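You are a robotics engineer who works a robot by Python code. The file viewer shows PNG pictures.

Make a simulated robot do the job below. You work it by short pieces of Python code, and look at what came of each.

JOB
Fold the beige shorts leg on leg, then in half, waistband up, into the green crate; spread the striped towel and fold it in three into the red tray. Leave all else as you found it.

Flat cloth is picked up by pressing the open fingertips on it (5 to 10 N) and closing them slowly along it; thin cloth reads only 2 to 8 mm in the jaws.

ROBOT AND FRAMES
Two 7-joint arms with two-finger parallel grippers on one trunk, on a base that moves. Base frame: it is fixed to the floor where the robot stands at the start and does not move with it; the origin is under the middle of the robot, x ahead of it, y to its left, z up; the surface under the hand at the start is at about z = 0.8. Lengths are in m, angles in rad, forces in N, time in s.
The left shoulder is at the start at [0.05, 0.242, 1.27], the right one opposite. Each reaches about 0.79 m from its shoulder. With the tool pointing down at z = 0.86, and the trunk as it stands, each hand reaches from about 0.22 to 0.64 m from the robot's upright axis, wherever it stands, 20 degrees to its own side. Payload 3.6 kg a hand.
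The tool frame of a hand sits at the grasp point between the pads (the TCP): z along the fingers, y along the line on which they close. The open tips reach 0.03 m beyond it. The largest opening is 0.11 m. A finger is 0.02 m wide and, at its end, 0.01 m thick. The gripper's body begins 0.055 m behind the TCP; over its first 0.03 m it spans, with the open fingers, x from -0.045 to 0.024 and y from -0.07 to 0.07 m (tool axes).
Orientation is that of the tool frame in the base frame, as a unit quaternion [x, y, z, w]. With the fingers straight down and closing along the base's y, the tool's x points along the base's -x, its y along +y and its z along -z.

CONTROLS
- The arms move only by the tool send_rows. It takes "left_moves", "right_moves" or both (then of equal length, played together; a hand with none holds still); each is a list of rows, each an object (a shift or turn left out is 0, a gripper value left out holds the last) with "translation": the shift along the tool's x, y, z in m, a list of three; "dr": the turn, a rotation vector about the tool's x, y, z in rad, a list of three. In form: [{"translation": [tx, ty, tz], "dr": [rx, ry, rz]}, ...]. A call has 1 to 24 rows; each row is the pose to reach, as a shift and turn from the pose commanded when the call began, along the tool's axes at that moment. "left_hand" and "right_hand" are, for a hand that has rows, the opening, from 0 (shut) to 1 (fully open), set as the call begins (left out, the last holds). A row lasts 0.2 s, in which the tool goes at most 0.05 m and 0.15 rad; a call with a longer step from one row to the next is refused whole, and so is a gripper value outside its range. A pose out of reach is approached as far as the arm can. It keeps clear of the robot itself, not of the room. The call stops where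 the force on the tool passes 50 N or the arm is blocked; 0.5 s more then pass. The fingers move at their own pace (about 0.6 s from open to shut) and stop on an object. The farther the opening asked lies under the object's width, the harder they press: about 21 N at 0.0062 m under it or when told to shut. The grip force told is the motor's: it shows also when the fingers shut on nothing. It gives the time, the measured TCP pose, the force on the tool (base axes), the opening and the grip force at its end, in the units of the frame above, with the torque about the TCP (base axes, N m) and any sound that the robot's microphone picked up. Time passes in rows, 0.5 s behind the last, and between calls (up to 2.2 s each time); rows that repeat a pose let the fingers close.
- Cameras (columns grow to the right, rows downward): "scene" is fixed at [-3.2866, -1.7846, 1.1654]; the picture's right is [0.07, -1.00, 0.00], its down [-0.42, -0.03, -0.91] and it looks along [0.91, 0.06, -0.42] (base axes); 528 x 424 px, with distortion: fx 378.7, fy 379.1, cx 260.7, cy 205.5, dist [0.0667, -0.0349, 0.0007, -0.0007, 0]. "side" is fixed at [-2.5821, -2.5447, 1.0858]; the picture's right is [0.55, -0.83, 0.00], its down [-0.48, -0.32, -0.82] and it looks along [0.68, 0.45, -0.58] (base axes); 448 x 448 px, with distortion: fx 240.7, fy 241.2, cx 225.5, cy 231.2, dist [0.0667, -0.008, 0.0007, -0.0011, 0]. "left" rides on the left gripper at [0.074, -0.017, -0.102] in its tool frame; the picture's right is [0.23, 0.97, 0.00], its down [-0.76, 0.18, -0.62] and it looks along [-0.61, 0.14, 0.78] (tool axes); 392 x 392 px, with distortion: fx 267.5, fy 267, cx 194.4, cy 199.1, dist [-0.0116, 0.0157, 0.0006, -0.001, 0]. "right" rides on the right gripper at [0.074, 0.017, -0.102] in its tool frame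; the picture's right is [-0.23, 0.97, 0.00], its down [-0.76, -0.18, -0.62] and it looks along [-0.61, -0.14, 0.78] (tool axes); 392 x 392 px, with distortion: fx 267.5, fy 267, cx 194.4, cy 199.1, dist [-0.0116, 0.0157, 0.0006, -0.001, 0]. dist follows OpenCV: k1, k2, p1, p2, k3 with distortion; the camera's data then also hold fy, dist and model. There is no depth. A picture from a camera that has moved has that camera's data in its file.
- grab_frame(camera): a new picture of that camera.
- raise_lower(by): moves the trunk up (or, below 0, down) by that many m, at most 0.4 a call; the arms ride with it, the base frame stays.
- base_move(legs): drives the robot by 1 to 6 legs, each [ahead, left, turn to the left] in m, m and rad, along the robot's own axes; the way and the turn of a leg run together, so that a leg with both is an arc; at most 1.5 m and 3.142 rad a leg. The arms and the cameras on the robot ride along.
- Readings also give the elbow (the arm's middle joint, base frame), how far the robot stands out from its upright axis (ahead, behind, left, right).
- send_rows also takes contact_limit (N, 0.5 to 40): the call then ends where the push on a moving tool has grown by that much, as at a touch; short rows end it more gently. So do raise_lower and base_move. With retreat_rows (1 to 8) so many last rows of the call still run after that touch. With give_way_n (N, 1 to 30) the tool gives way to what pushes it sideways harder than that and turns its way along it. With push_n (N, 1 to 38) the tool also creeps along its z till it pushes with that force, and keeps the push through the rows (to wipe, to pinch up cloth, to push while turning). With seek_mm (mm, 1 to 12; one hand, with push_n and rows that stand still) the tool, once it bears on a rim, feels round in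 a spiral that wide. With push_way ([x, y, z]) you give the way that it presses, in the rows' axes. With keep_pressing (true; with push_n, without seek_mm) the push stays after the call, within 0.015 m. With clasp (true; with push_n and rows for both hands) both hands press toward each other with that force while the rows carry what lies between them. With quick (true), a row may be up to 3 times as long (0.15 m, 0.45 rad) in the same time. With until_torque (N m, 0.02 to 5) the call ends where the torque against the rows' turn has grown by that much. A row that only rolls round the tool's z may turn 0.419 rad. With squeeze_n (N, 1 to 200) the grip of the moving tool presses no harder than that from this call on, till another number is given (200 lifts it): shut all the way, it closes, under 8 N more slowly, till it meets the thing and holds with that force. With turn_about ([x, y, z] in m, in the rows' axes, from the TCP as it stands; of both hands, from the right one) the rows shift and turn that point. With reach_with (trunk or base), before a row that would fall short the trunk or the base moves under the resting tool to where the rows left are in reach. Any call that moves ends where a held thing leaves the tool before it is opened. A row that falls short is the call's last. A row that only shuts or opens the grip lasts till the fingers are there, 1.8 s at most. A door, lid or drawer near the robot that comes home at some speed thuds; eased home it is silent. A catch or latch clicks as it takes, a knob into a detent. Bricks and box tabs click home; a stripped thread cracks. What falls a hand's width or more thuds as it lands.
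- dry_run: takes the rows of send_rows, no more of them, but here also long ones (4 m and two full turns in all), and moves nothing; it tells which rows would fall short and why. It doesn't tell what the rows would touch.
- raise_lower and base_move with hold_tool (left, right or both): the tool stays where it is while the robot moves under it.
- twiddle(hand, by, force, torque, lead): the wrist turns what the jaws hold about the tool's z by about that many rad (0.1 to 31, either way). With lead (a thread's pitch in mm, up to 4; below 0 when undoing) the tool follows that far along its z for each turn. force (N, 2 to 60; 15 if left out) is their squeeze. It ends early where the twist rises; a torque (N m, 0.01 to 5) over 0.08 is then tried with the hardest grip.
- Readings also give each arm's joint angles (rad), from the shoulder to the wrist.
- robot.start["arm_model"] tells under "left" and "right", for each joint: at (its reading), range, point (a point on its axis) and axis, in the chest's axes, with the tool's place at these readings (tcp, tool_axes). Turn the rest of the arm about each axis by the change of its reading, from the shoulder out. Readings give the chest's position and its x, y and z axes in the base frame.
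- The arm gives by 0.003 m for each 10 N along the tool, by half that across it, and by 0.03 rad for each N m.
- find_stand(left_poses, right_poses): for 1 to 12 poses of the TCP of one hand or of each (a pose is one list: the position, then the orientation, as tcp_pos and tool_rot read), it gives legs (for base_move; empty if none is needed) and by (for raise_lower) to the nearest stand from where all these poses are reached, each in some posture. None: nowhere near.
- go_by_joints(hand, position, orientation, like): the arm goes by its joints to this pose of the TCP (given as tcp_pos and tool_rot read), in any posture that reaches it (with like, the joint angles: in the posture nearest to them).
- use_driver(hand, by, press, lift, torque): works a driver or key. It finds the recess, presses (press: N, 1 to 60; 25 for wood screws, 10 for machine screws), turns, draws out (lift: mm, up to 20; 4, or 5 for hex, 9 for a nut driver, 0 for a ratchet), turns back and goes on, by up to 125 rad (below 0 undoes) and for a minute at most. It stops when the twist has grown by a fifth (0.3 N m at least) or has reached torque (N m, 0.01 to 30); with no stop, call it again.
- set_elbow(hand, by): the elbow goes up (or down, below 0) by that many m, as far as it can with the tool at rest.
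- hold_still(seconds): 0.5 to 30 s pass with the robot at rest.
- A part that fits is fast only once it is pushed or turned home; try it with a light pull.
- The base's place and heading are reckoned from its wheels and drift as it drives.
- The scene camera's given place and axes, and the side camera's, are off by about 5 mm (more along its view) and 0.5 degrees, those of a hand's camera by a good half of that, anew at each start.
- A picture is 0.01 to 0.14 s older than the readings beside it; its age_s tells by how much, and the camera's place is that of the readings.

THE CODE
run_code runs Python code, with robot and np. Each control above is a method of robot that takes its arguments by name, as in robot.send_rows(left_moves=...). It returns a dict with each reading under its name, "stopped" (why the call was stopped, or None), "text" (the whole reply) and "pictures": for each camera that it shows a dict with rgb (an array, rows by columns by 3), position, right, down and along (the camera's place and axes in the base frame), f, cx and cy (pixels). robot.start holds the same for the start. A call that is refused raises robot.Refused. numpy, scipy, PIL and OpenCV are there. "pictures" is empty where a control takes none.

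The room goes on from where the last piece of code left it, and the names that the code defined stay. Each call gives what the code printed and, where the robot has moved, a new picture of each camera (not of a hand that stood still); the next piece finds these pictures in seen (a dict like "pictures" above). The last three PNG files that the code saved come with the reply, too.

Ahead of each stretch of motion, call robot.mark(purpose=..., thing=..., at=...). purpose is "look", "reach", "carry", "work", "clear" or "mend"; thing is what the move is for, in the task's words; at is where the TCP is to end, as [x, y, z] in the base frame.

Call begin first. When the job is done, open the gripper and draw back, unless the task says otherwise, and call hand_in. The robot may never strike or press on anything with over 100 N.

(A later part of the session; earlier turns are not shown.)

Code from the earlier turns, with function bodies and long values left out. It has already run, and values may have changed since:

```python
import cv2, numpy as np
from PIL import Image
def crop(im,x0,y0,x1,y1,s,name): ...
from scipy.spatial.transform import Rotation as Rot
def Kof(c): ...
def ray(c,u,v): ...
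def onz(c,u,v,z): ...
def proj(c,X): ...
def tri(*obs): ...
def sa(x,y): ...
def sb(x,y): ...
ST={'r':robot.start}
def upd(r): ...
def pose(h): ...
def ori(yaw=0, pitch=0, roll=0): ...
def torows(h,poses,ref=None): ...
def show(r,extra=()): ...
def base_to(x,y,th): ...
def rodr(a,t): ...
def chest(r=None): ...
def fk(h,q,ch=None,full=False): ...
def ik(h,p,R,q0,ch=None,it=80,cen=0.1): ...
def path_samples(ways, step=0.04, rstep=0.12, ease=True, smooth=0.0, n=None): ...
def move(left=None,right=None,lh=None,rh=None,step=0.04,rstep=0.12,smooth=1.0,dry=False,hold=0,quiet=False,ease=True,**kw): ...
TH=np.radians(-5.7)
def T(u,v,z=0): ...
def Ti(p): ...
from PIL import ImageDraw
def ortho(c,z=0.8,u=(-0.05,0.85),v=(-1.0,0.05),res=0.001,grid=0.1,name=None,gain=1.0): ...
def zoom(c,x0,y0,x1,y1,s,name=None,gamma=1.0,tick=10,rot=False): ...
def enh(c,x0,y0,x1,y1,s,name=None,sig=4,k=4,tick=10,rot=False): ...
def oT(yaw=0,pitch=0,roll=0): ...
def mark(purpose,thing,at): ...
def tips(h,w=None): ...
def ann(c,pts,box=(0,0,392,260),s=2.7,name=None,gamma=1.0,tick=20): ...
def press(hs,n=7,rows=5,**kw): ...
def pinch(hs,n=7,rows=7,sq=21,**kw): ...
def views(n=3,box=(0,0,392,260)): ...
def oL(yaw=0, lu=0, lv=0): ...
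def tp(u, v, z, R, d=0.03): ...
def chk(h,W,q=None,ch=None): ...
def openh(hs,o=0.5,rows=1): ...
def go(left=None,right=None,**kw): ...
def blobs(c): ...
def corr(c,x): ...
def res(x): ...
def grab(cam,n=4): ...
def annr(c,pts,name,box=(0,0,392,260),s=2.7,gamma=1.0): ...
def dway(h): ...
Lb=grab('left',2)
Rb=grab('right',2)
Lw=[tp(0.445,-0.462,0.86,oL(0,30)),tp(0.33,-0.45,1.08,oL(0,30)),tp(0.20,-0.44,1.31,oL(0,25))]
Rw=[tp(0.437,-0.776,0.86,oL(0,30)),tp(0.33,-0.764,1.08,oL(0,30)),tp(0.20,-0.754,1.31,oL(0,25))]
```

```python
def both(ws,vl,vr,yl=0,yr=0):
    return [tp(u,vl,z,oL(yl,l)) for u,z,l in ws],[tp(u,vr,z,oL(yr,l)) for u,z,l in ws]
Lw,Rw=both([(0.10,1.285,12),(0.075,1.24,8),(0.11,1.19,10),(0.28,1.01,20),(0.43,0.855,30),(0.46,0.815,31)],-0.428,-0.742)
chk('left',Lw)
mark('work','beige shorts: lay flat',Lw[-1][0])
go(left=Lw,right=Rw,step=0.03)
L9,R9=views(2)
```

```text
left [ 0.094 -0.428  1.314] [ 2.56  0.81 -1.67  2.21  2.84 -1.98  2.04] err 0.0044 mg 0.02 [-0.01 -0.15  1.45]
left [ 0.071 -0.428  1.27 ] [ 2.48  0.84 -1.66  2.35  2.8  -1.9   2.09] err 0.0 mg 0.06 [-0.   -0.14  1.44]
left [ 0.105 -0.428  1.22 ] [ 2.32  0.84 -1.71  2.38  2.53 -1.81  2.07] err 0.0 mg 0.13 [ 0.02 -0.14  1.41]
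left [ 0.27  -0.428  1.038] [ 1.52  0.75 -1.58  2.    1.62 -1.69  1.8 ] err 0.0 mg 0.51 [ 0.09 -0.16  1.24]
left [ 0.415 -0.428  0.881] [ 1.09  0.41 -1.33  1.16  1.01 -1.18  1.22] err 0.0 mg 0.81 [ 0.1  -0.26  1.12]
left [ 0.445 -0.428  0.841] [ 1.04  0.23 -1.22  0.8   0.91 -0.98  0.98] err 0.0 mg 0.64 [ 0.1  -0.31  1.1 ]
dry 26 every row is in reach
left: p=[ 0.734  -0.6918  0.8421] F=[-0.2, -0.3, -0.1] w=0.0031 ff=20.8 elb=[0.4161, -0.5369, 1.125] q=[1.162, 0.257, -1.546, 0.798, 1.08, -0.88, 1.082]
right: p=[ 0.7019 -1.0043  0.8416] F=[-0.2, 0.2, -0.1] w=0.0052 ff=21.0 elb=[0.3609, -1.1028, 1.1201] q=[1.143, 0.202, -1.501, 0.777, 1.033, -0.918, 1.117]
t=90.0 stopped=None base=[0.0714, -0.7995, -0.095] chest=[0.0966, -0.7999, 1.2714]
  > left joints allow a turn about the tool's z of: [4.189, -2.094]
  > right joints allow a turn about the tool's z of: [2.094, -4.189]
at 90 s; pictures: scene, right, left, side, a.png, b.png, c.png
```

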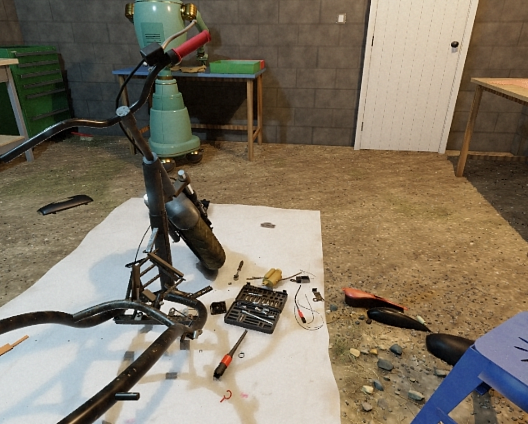

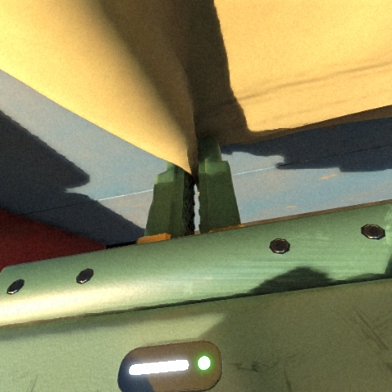

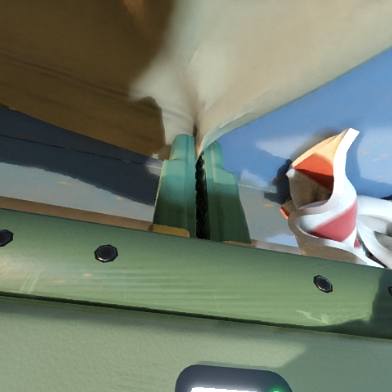

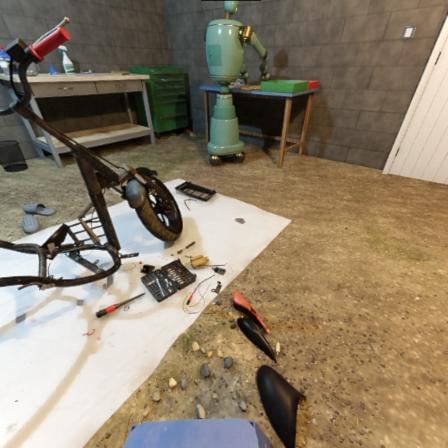

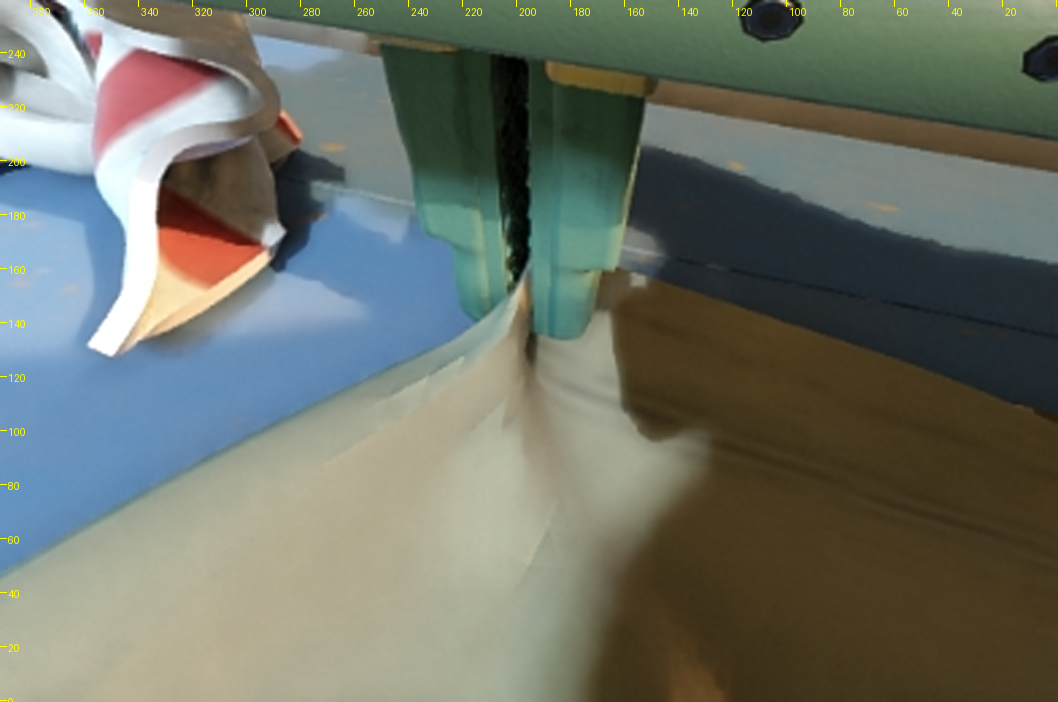

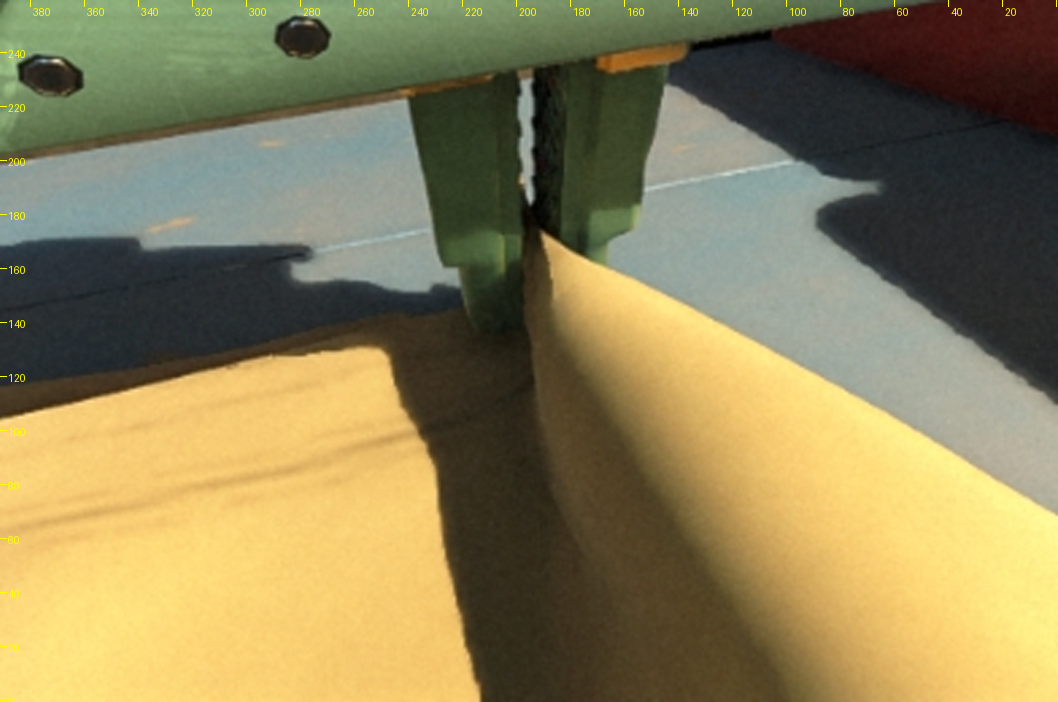

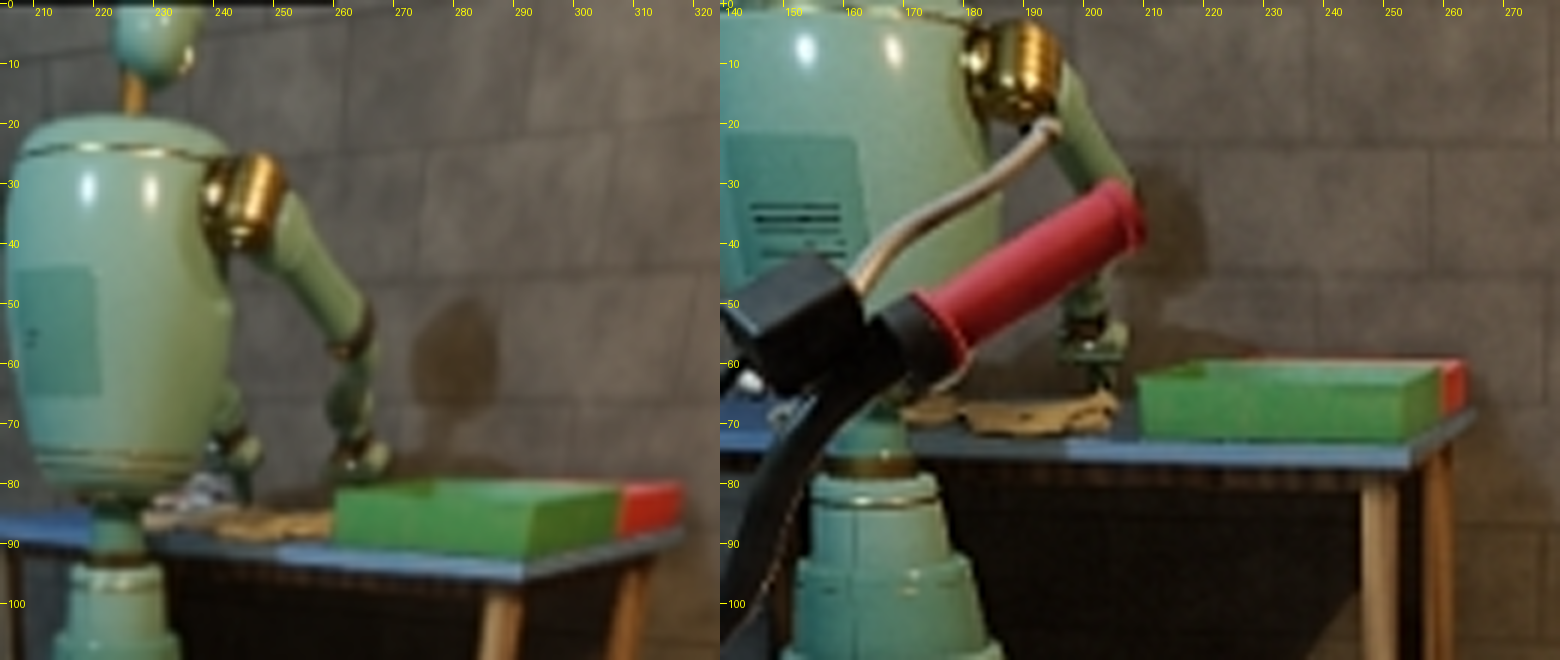

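```python
Lw=[tp(0.445,-0.425,0.89,oL(0,28)),(T(0.27,-0.42,1.08),oL(-6,10)),(T(0.12,-0.44,1.20),oL(-13,-7))]
Rw=[tp(0.445,-0.745,0.89,oL(0,28)),(T(0.27,-0.75,1.08),oL(6,10)),(T(0.12,-0.73,1.20),oL(13,-7))]
r=move(left=Lw,right=Rw,dry=True)
if 'every row' in r['text']:
    mark('clear','beige shorts',Lw[-1][0])
    openh(['left','right'],0.4)
    move(left=Lw,right=Rw,lh=1.0,rh=1.0)
    La=grab('left',6);Ra=grab('right',6)
    ortho(La,name='a.png',u=(-0.05,0.6),v=(-0.95,-0.2),res=0.0007,z=0.805);ortho(Ra,name='b.png',u=(-0.05,0.6),v=(-0.95,-0.2),res=0.0007,z=0.805)
```

```text
dry 14 every row is in reach
left: p=[ 0.408  -0.6717  1.2   ] F=[0.0, 0.3, 0.4] w=0.11 ff=0.0 elb=[0.3811, -0.389, 1.3689] q=[2.077, 0.764, -1.62, 2.168, 2.724, -1.981, 1.831]
right: p=[ 0.3785 -0.961   1.2   ] F=[0.2, -0.3, 0.0] w=0.11 ff=0.1 elb=[0.3182, -1.2401, 1.3611] q=[2.009, 0.686, -1.543, 2.142, 2.726, -2.011, 1.927]
t=94.2 stopped=None base=[0.0714, -0.7995, -0.095] chest=[0.0965, -0.7999, 1.271]
  > left joints allow a turn about the tool's z of: [5.061, -1.92]
  > right joints allow a turn about the tool's z of: [1.745, -5.236]
at 94 s; pictures: scene, right, left, side, a.png, b.png
```

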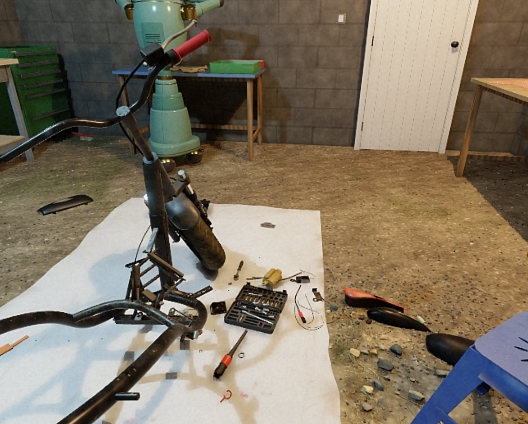

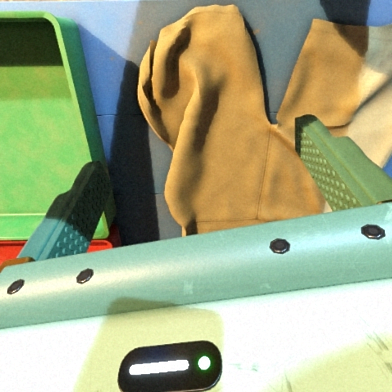

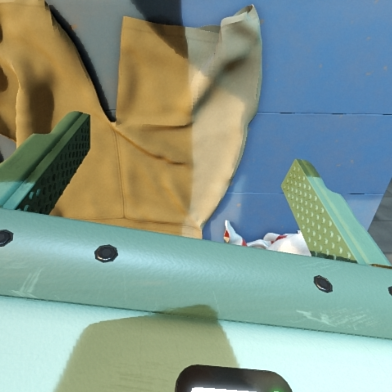

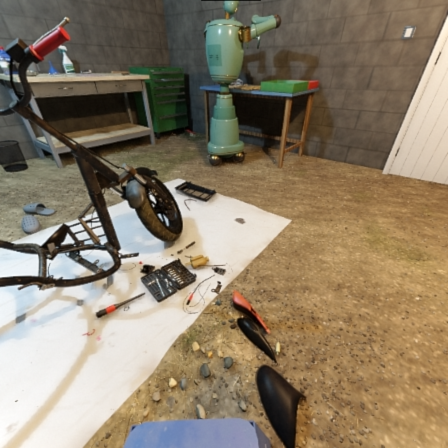

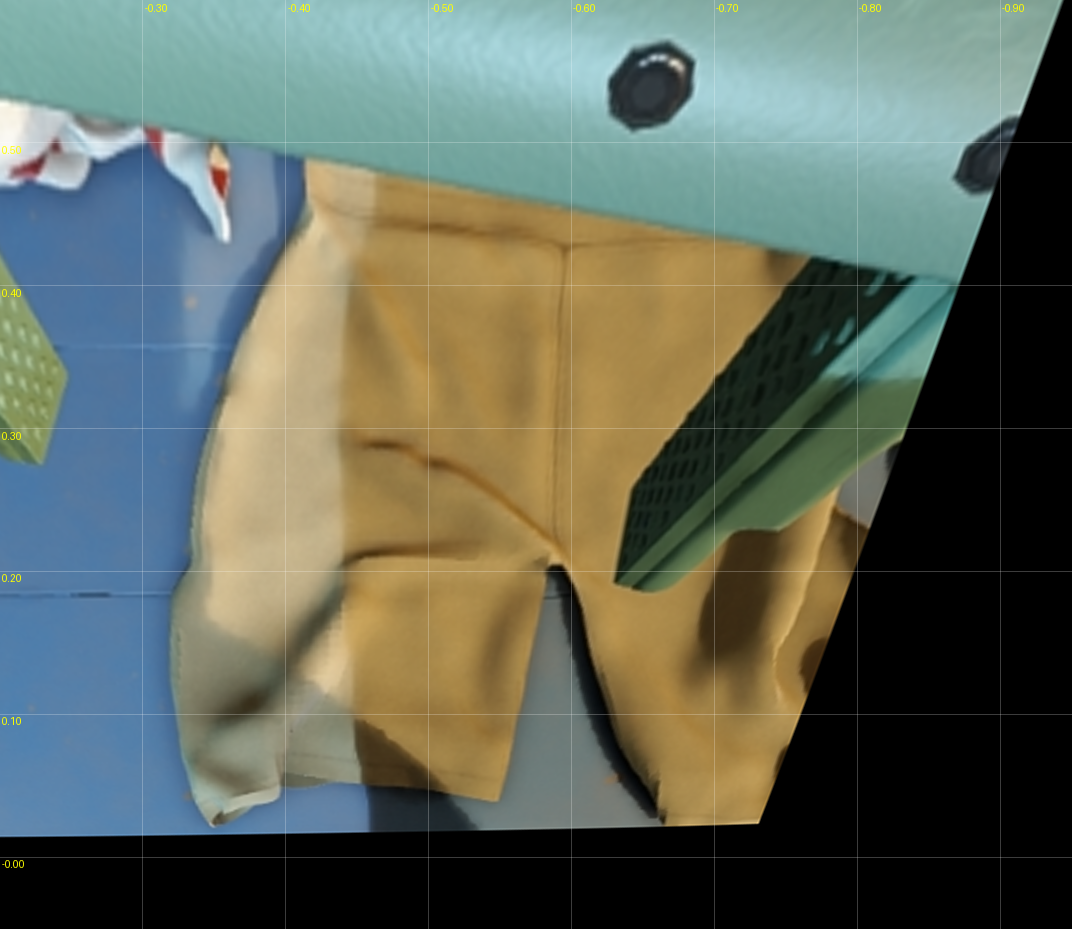

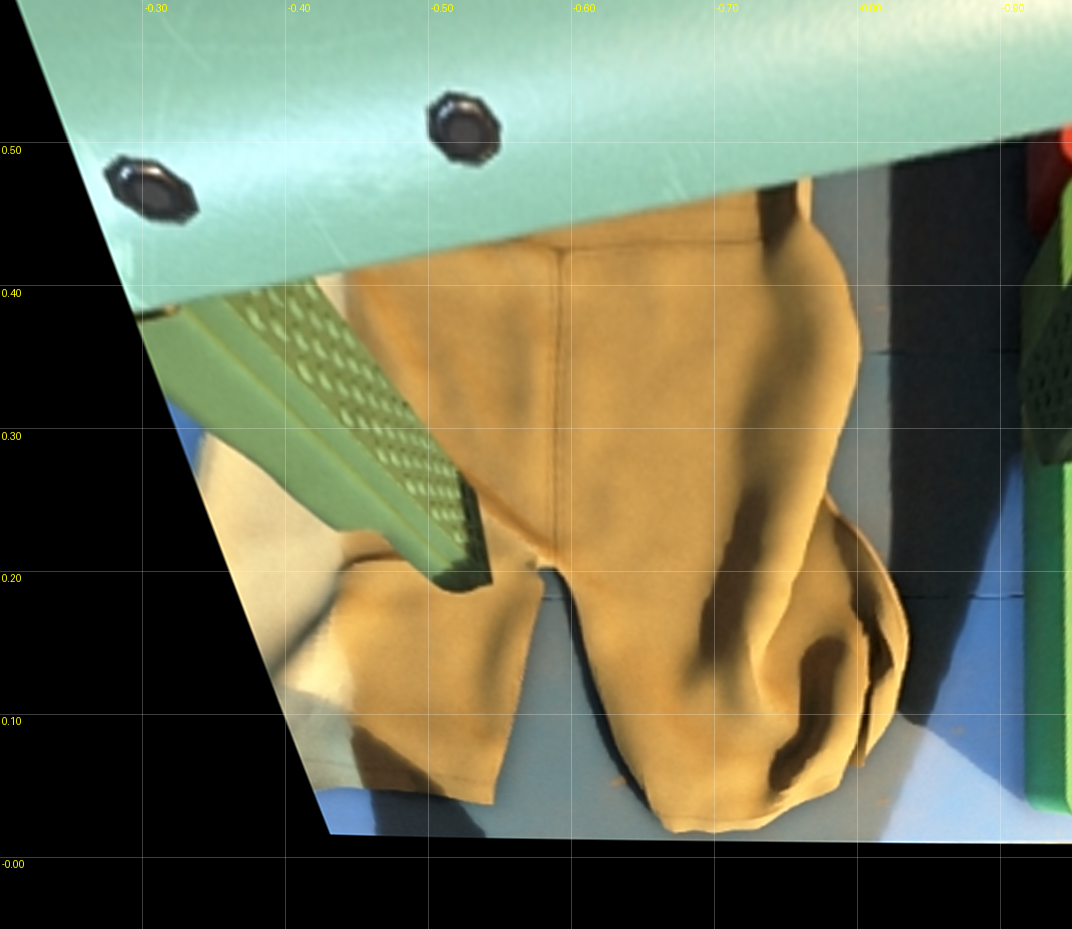

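```python
Ra=grab('right',12)
zoom(Ra,125,0,285,175,6.5,'a.png',rot=True,gamma=1.3);enh(Ra,125,0,285,175,6.5,'b.png',rot=True,sig=2.5,k=3)
S1=grab('scene',8);D1=grab('side',8)
a=zoom(S1,165,55,215,80,20);b=zoom(D1,222,75,272,95,20)
w=Image.new('RGB',(a.width,a.height+b.height));w.paste(a,(0,0));w.paste(b,(0,a.height));w.save('c.png')
```

```text
at 94 s; pictures: a.png, b.png, c.png
```

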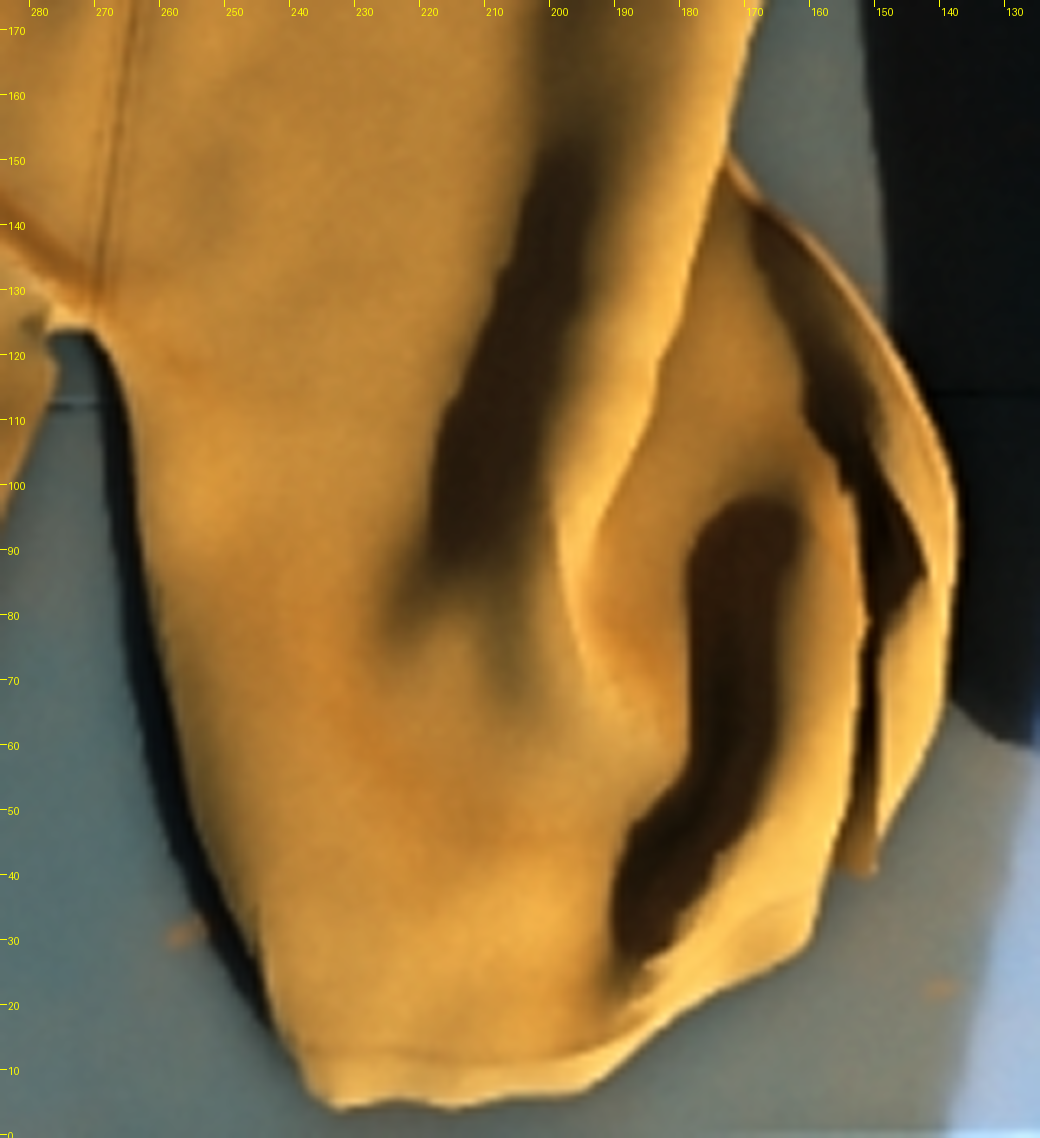

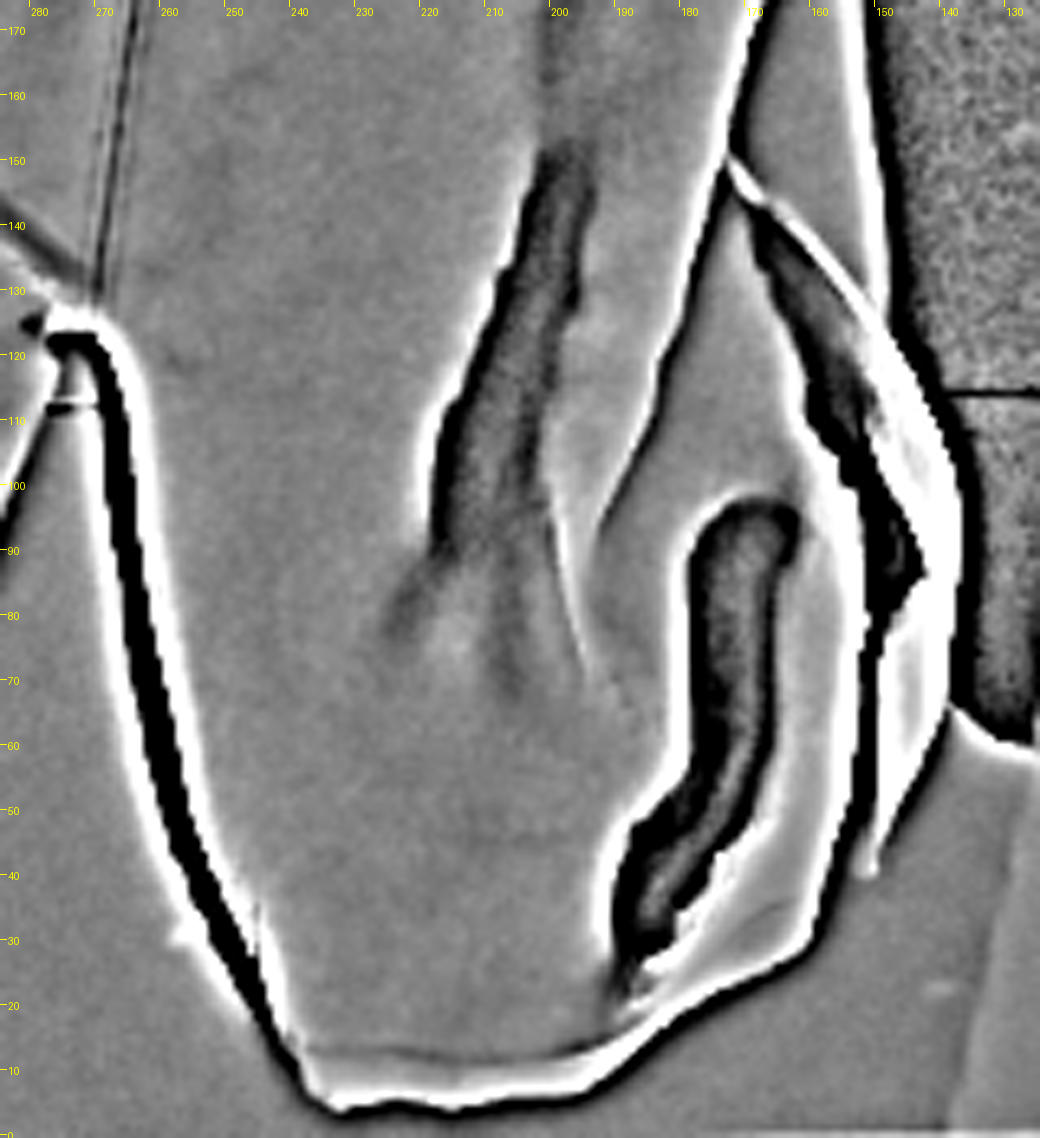

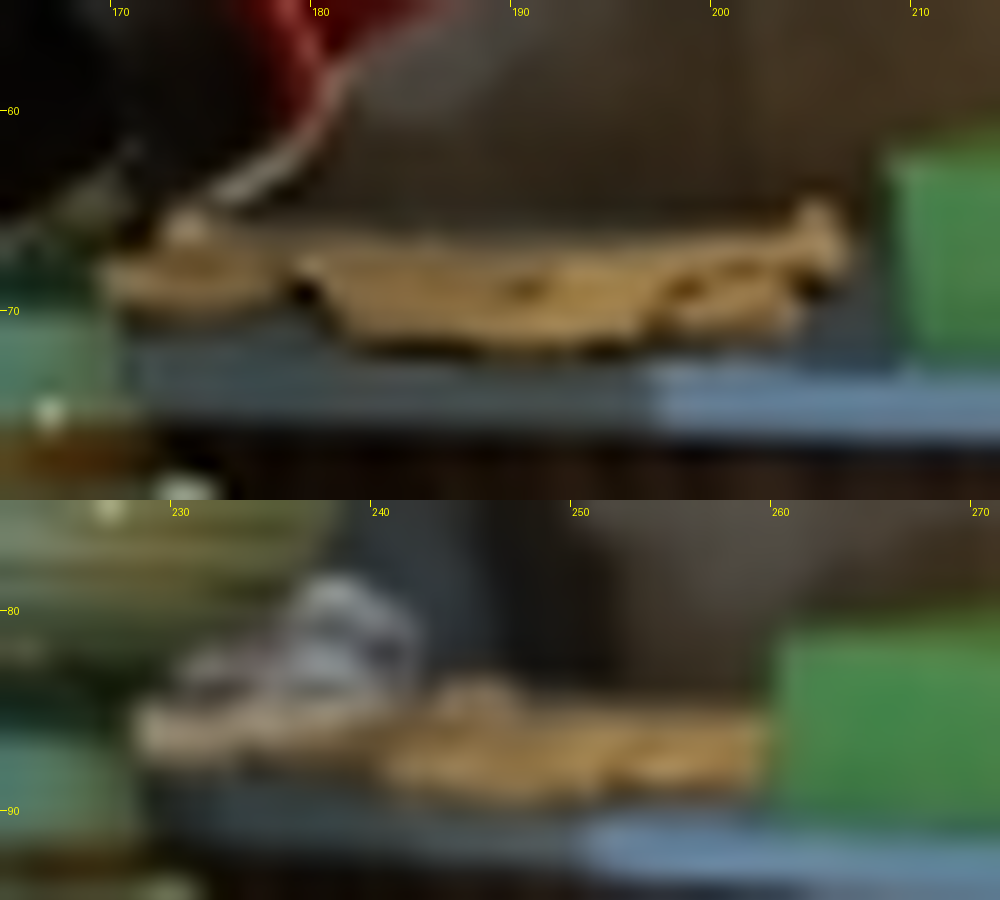

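```python
def basepose(u,v,yaw):
    b=T(u,v);return np.array([b[0],b[1],TH+np.radians(yaw)])
def emu(W,bp):
    cur=ST['r']['robot x, y, heading'];Rz=Rot.from_euler('z',cur[2]-bp[2])
    return [(Rz.apply(p-np.r_[bp[:2],0])+np.r_[cur[:2],0],Rz*R) for p,R in W]
def tryb(bp,Lw,Rw,verbose=True):
    a=emu(Lw,bp) if Lw else None;b=emu(Rw,bp) if Rw else None
    move(left=a,right=b,dry=True)
    if verbose:
        if a: chk('left',a[-1:])
        if b: chk('right',b[-1:])
for yaw,v0,u0 in ((20,-0.88,-0.21),(30,-0.92,-0.21),(20,-0.82,-0.21)):
    print('start',yaw,v0)
    tryb(basepose(u0,v0,yaw),[tp(0.12,-0.82,1.0,oL(0,0)),tp(0.11,-0.825,0.80,oL(0,0))],[tp(0.40,-0.76,1.0,oL(0,20)),tp(0.46,-0.755,0.80,oL(0,28))])
for yaw,v0,u0 in ((20,-0.55,-0.21),(30,-0.58,-0.21),(20,-0.48,-0.21)):
    print('end',yaw,v0)
    tryb(basepose(u0,v0,yaw),[tp(0.12,-0.45,1.0,oL(0,0)),tp(0.10,-0.335,0.815,oL(0,0,-30))],[tp(0.42,-0.52,1.0,oL(0,20)),tp(0.46,-0.43,0.815,oL(0,28,-10))])
```

```text
start 20 -0.88
dry 15 right hand would fall short: row 14, 15 (row 14: the arm is stretched; short by 0.009 m and 0.0 rad; the last pose is in reach with the trunk moved by -0.1 m; with reach_with the robot looks for a place from which the rows are in reach)
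left [ 0.118 -0.657  0.83 ] [ 0.96  0.04 -1.62  1.5   1.43 -1.77  1.72] err 0.0 mg 0.44 [ 0.08 -0.37  1.07]
right [ 0.458 -0.704  0.826] [ 1.17 -0.09 -1.59  0.37  1.12 -1.    1.41] err 0.0204 mg 0.31 [ 0.11 -0.78  1.12]
start 30 -0.92
dry 15 every row is in reach
left [ 0.123 -0.677  0.83 ] [ 0.95 -0.03 -1.6   1.42  1.42 -1.77  1.52] err 0.0 mg 0.37 [ 0.08 -0.39  1.07]
right [ 0.449 -0.783  0.826] [ 1.15 -0.08 -1.33  0.19  0.98 -0.98  1.34] err 0.0019 mg 0.16 [ 0.12 -0.79  1.13]
start 20 -0.82
dry 15 every row is in reach
left [ 0.098 -0.713  0.83 ] [ 0.91 -0.14 -1.61  1.35  1.4  -1.8   1.75] err 0.0 mg 0.26 [ 0.07 -0.43  1.06]
right [ 0.437 -0.761  0.826] [ 1.09  0.1  -1.33  0.61  0.93 -1.1   1.4 ] err 0.0 mg 0.5 [ 0.11 -0.84  1.11]
end 20 -0.55
dry 15 right hand would fall short: row 14, 15 (row 14: the arm is stretched; short by 0.019 m and 0.017 rad; the last pose is in reach with the trunk moved by -0.15 m; with reach_with the robot looks for a place from which the rows are in reach)
left [ 0.168 -0.489  0.841] [ 0.83  0.68 -1.31  1.67  1.75 -1.27  0.81] err 0.0 mg 0.85 [ 0.02 -0.18  1.08]
right [ 0.458 -0.704  0.841] [ 1.19 -0.14 -1.55  0.35  1.06 -1.22  1.49] err 0.0313 mg 0.26 [ 0.12 -0.77  1.13]
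end 30 -0.58
dry 15 right hand would fall short: row 15 (row 15: the arm is stretched; short by 0.011 m and 0.0 rad; the last pose is in reach with the trunk moved by -0.1 m; with reach_with the robot looks for a place from which the rows are in reach)
left [ 0.196 -0.529  0.841] [ 0.87  0.48 -1.26  1.44  1.84 -1.45  0.68] err 0.0 mg 0.88 [ 0.05 -0.24  1.07]
right [ 0.445 -0.791  0.841] [ 1.17 -0.03 -1.41  0.35  1.   -1.27  1.53] err 0.0117 mg 0.32 [ 0.12 -0.8   1.13]
end 20 -0.48
dry 15 every row is in reach
left [ 0.144 -0.555  0.841] [ 0.83  0.54 -1.36  1.7   1.61 -1.26  1.01] err 0.0 mg 0.81 [ 0.04 -0.22  1.07]
right [ 0.434 -0.77   0.841] [ 1.14  0.02 -1.38  0.5   0.95 -1.26  1.45] err 0.0 mg 0.42 [ 0.12 -0.82  1.12]
at 94 s; pictures: scene, side
```

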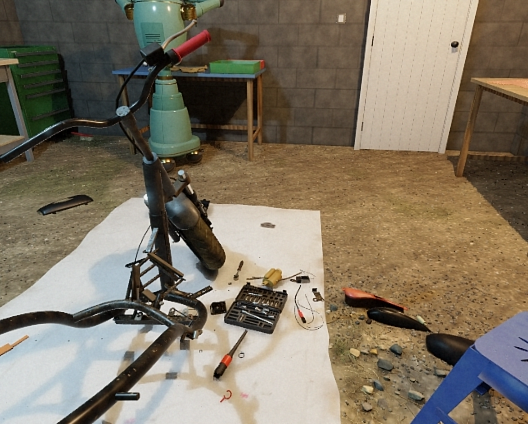

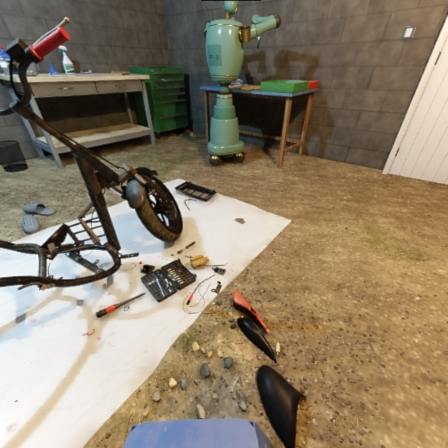

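```python
bp=basepose(-0.19,-0.84,28)
tryb(bp,[tp(0.12,-0.82,1.0,oL(0,0)),tp(0.10,-0.825,0.80,oL(0,0))],[tp(0.40,-0.76,1.0,oL(0,20)),tp(0.465,-0.75,0.80,oL(0,22))])
tryb(basepose(-0.19,-0.50,28),[tp(0.12,-0.45,1.0,oL(0,0)),tp(0.10,-0.335,0.815,oL(0,0,-30))],[tp(0.42,-0.52,1.0,oL(0,20)),tp(0.465,-0.43,0.815,oL(0,22,-15))])
for uv in [(151,40),(139,66),(138,95),(150,75)]: print(Ti(onz(Ra,*uv,0.815)))
```

```text
dry 15 every row is in reach
left [ 0.062 -0.722  0.83 ] [ 0.86 -0.16 -1.63  1.41  1.38 -1.85  1.72] err 0.0 mg 0.24 [ 0.05 -0.43  1.05]
right [ 0.41  -0.821  0.828] [ 1.07  0.3  -1.32  0.84  1.09 -1.27  1.53] err 0.0 mg 0.7 [ 0.1  -0.9   1.11]
dry 15 every row is in reach
left [ 0.138 -0.576  0.841] [ 0.84  0.46 -1.36  1.64  1.67 -1.35  0.92] err 0.0 mg 0.86 [ 0.05 -0.24  1.06]
right [ 0.404 -0.832  0.842] [ 1.14  0.17 -1.39  0.65  1.14 -1.51  1.59] err 0.0 mg 0.57 [ 0.12 -0.86  1.12]
[ 0.0635 -0.8009  0.815 ]
[ 0.1007 -0.8246  0.815 ]
[ 0.1467 -0.8319  0.815 ]
[ 0.1147 -0.8076  0.815 ]
at 94 s; pictures: scene, side
```

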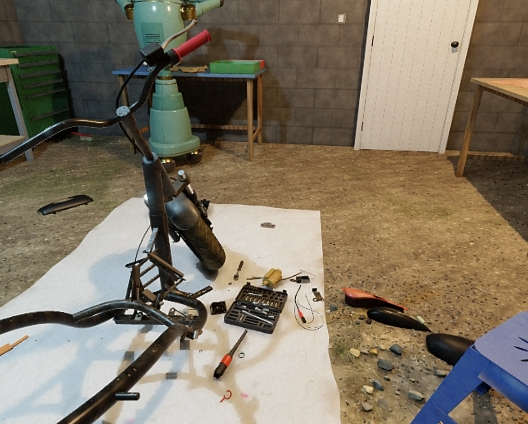

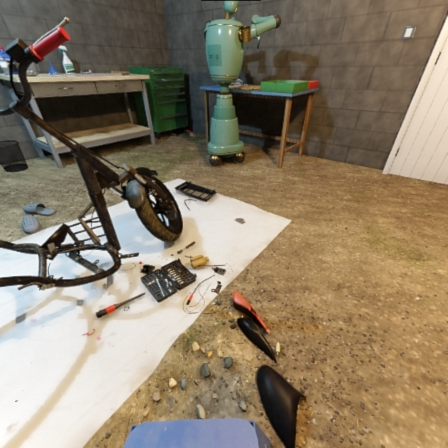

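```python
def drive(bp,**kw):
    r=upd(robot.base_move(legs=[base_to(*bp)],**kw));show(r)
    b=r['robot x, y, heading'];print('base in table',Ti([b[0],b[1],0])[:2],np.degrees(b[2]-TH));return r
mark('reach','beige shorts, right side corners',T(0.09,-0.825,0.92))
drive(bp)
Lw=[tp(0.10,-0.72,1.05,oL(-5,0)),tp(0.095,-0.825,0.90,oL(-15,0))]
Rw=[tp(0.36,-0.78,1.05,oL(10,10)),tp(0.44,-0.752,0.885,oL(0,22))]
go(left=Lw,right=Rw,lh=0.45,rh=0.62)
Lb=grab('left',6);Rb=grab('right',4)
annr(Lb,[T(0.0635,-0.8009,0.815),T(0.1007,-0.8246,0.815),T(0.1467,-0.8319,0.815)],'a.png',gamma=1.2)
annr(Rb,[T(0.46,-0.752+0.034,0.805),T(0.46,-0.752-0.034,0.8)],'b.png')
```

```text
left: p=[ 0.3011 -0.7633  1.1992] F=[0.0, 0.6, 0.4] w=0.11 ff=0.1 elb=[0.1469, -0.5249, 1.3678] q=[2.075, 0.764, -1.621, 2.161, 2.73, -1.983, 1.827]
right: p=[ 0.4067 -1.0344  1.1996] F=[0.3, 0.2, 0.0] w=0.11 ff=0.0 elb=[0.4798, -1.3111, 1.3608] q=[2.009, 0.686, -1.543, 2.142, 2.728, -2.012, 1.927]
t=96.4 stopped=None base=[0.0529, -1.0323, 0.382] chest=[0.0823, -1.0201, 1.2709]
base in table [-0.1972 -0.834 ] 27.58698777399745
dry 12 every row is in reach
left: p=[ 0.3449 -1.0529  0.9301] F=[0.1, 0.3, 0.6] w=0.0494 ff=0.0 elb=[0.3109, -0.773, 1.181] q=[1.375, -0.22, -1.843, 1.644, 1.785, -1.67, 1.693]
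right: p=[ 0.684  -1.0142  0.9133] F=[0.6, -0.4, -0.6] w=0.0681 ff=0.0 elb=[0.488, -1.2529, 1.176] q=[1.326, 0.499, -1.627, 1.285, 1.368, -1.435, 1.833]
t=99.2 stopped=None base=[0.0529, -1.032, 0.38] chest=[0.082, -1.0208, 1.2716]
  > left joints allow a turn about the tool's z of: [4.712, -1.396]
  > right joints allow a turn about the tool's z of: [1.222, -4.887]
at 99 s; pictures: scene, right, left, side, a.png, b.png
```

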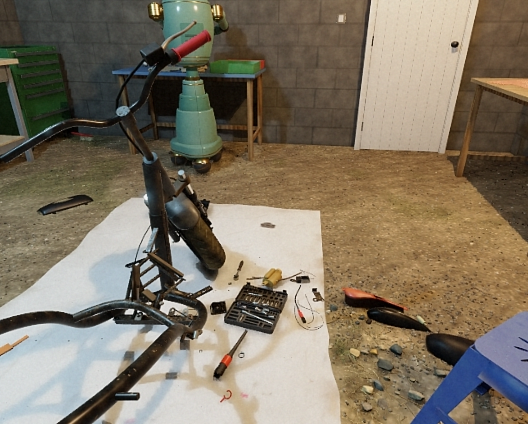

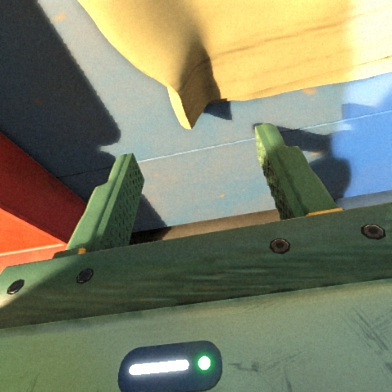

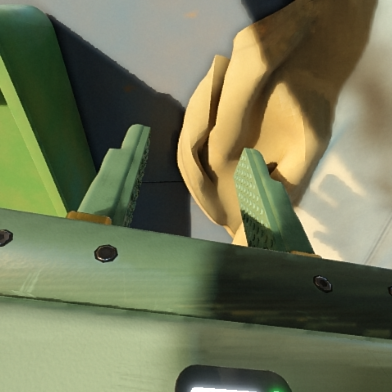

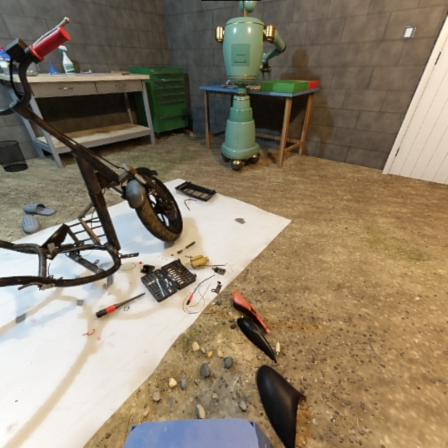

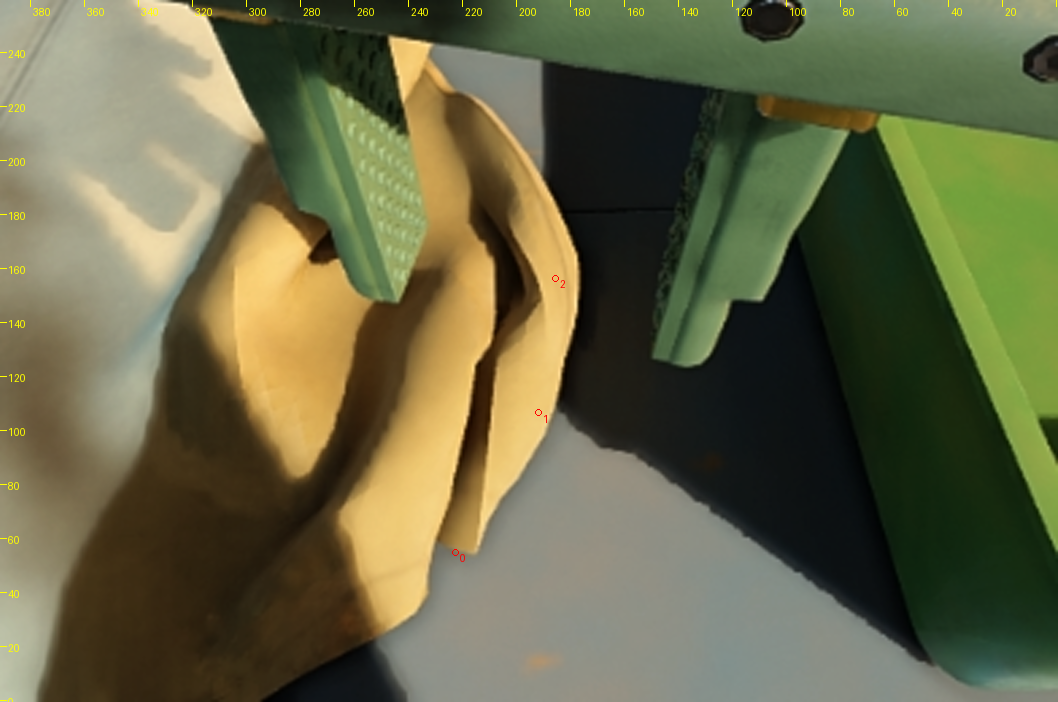

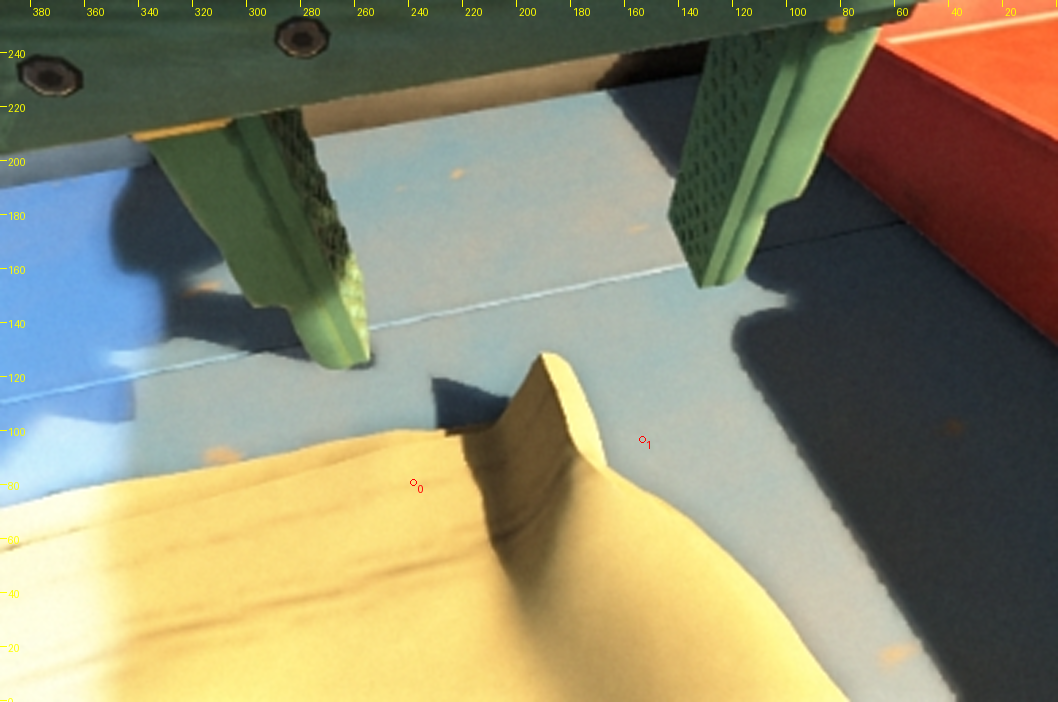

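```python
print('spot',Ti(onz(Lb,191,14.5,0.8)),Ti(onz(Ra,139.7,22.3,0.8)))
print('spotsR',Ti(onz(Rb,309,91,0.8)),Ti(onz(Rb,316,153,0.8)),'known (0.4839,-0.6572),(0.575,-0.63)')
sh=onz(Ra,139.7,22.3,0.8)-onz(Lb,191,14.5,0.8)
Lb2=dict(Lb);Lb2['position']=Lb['position']+sh
for k,(a,b) in {'corner':((214.5,54.5),(150,40)),'gap corner':((191,148),(142,86)),'top lobe hem':((234,35),(160,30)),'ridge mid':((208,131),(149.5,77)),'top lobe notch':((214,125),(151.5,79)),'cross':((234,237),(172.5,151))}.items():
    X,e=tri((Lb2,*a),(Ra,*b));print(k,Ti(X-sh),e)
zoom(Lb,165,10,275,200,6,'a.png',rot=True,gamma=1.2)
```

```text
spot [ 0.0394 -0.8231  0.8   ] [ 0.0391 -0.8186  0.8   ]
spotsR [ 0.4901 -0.6597  0.8   ] [ 0.5801 -0.6389  0.8   ] known (0.4839,-0.6572),(0.575,-0.63)
corner [ 0.0635 -0.8069  0.8137] [0.0003, 0.0003]
gap corner [ 0.1305 -0.8257  0.829 ] [0.0007, 0.0007]
top lobe hem [ 0.0513 -0.7914  0.8053] [0.0012, 0.0012]
ridge mid [ 0.1169 -0.8116  0.8267] [0.0003, 0.0003]
top lobe notch [ 0.1199 -0.8081  0.8127] [0.0028, 0.0028]
cross [ 0.2506 -0.7809  0.8196] [0.0, 0.0]
at 99 s; pictures: a.png
```

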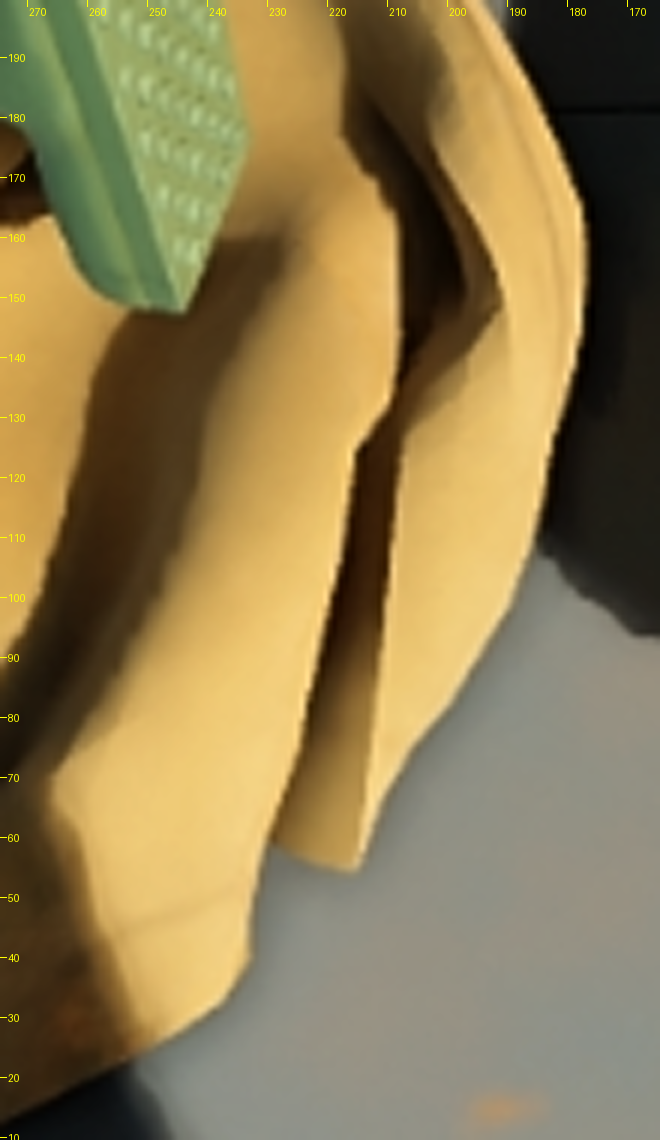

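```python
Lw=[tp(0.095,-0.826,0.85,oL(-10,0)),tp(0.095,-0.8268,0.812,oL(-10,0))]
Rw=[tp(0.458,-0.755,0.85,oL(0,22)),tp(0.467,-0.756,0.815,oL(0,22))]
mark('reach','beige shorts, right side corners',Lw[-1][0])
go(left=Lw,right=Rw,step=0.025,lh=0.365,rh=0.58,quiet=True)
press(['left','right'],rows=6,n=6)
Lb3=grab('left',1)
pinch(['left','right'],n=6,rows=4)
Lb=grab('left',2);Rb=grab('right',2);annr(Lb3,[],'c.png');annr(Lb,[],'a.png');annr(Rb,[],'b.png')
```

```text
dry 5 every row is in reach
left: p=[ 0.3435 -1.0549  0.8361] F=[0.3, 0.1, 1.7] w=0.0403 ff=0.1 elb=[0.2851, -0.7869, 1.117] q=[1.152, -0.234, -1.937, 1.433, 1.557, -1.539, 1.621]
right: p=[ 0.7149 -1.0196  0.8349] F=[-0.8, -0.3, 5.4] w=0.064 ff=0.1 elb=[0.47, -1.2103, 1.1341] q=[1.194, 0.34, -1.606, 0.866, 1.262, -1.161, 1.573]
t=102.1 stopped=None base=[0.0528, -1.032, 0.38] chest=[0.0815, -1.0211, 1.271]
  > left joints allow a turn about the tool's z of: [4.538, -1.396]
  > right joints allow a turn about the tool's z of: [1.396, -4.538]
left: p=[ 0.3441 -1.0546  0.8344] F=[0.7, 0.6, 5.3] w=0.0026 ff=21.3 elb=[0.284, -0.7872, 1.1171] q=[1.148, -0.236, -1.939, 1.426, 1.553, -1.538, 1.618]
right: p=[ 0.715  -1.0194  0.8349] F=[-1.1, -1.7, 7.2] w=0.0049 ff=21.1 elb=[0.4701, -1.2091, 1.134] q=[1.192, 0.34, -1.604, 0.864, 1.253, -1.159, 1.578]
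t=104.3 stopped=None base=[0.0529, -1.032, 0.38] chest=[0.081, -1.021, 1.271]
  > left joints allow a turn about the tool's z of: [4.538, -1.396]
  > right joints allow a turn about the tool's z of: [1.396, -4.538]
at 104 s; pictures: scene, right, left, side, c.png, a.png, b.png
```

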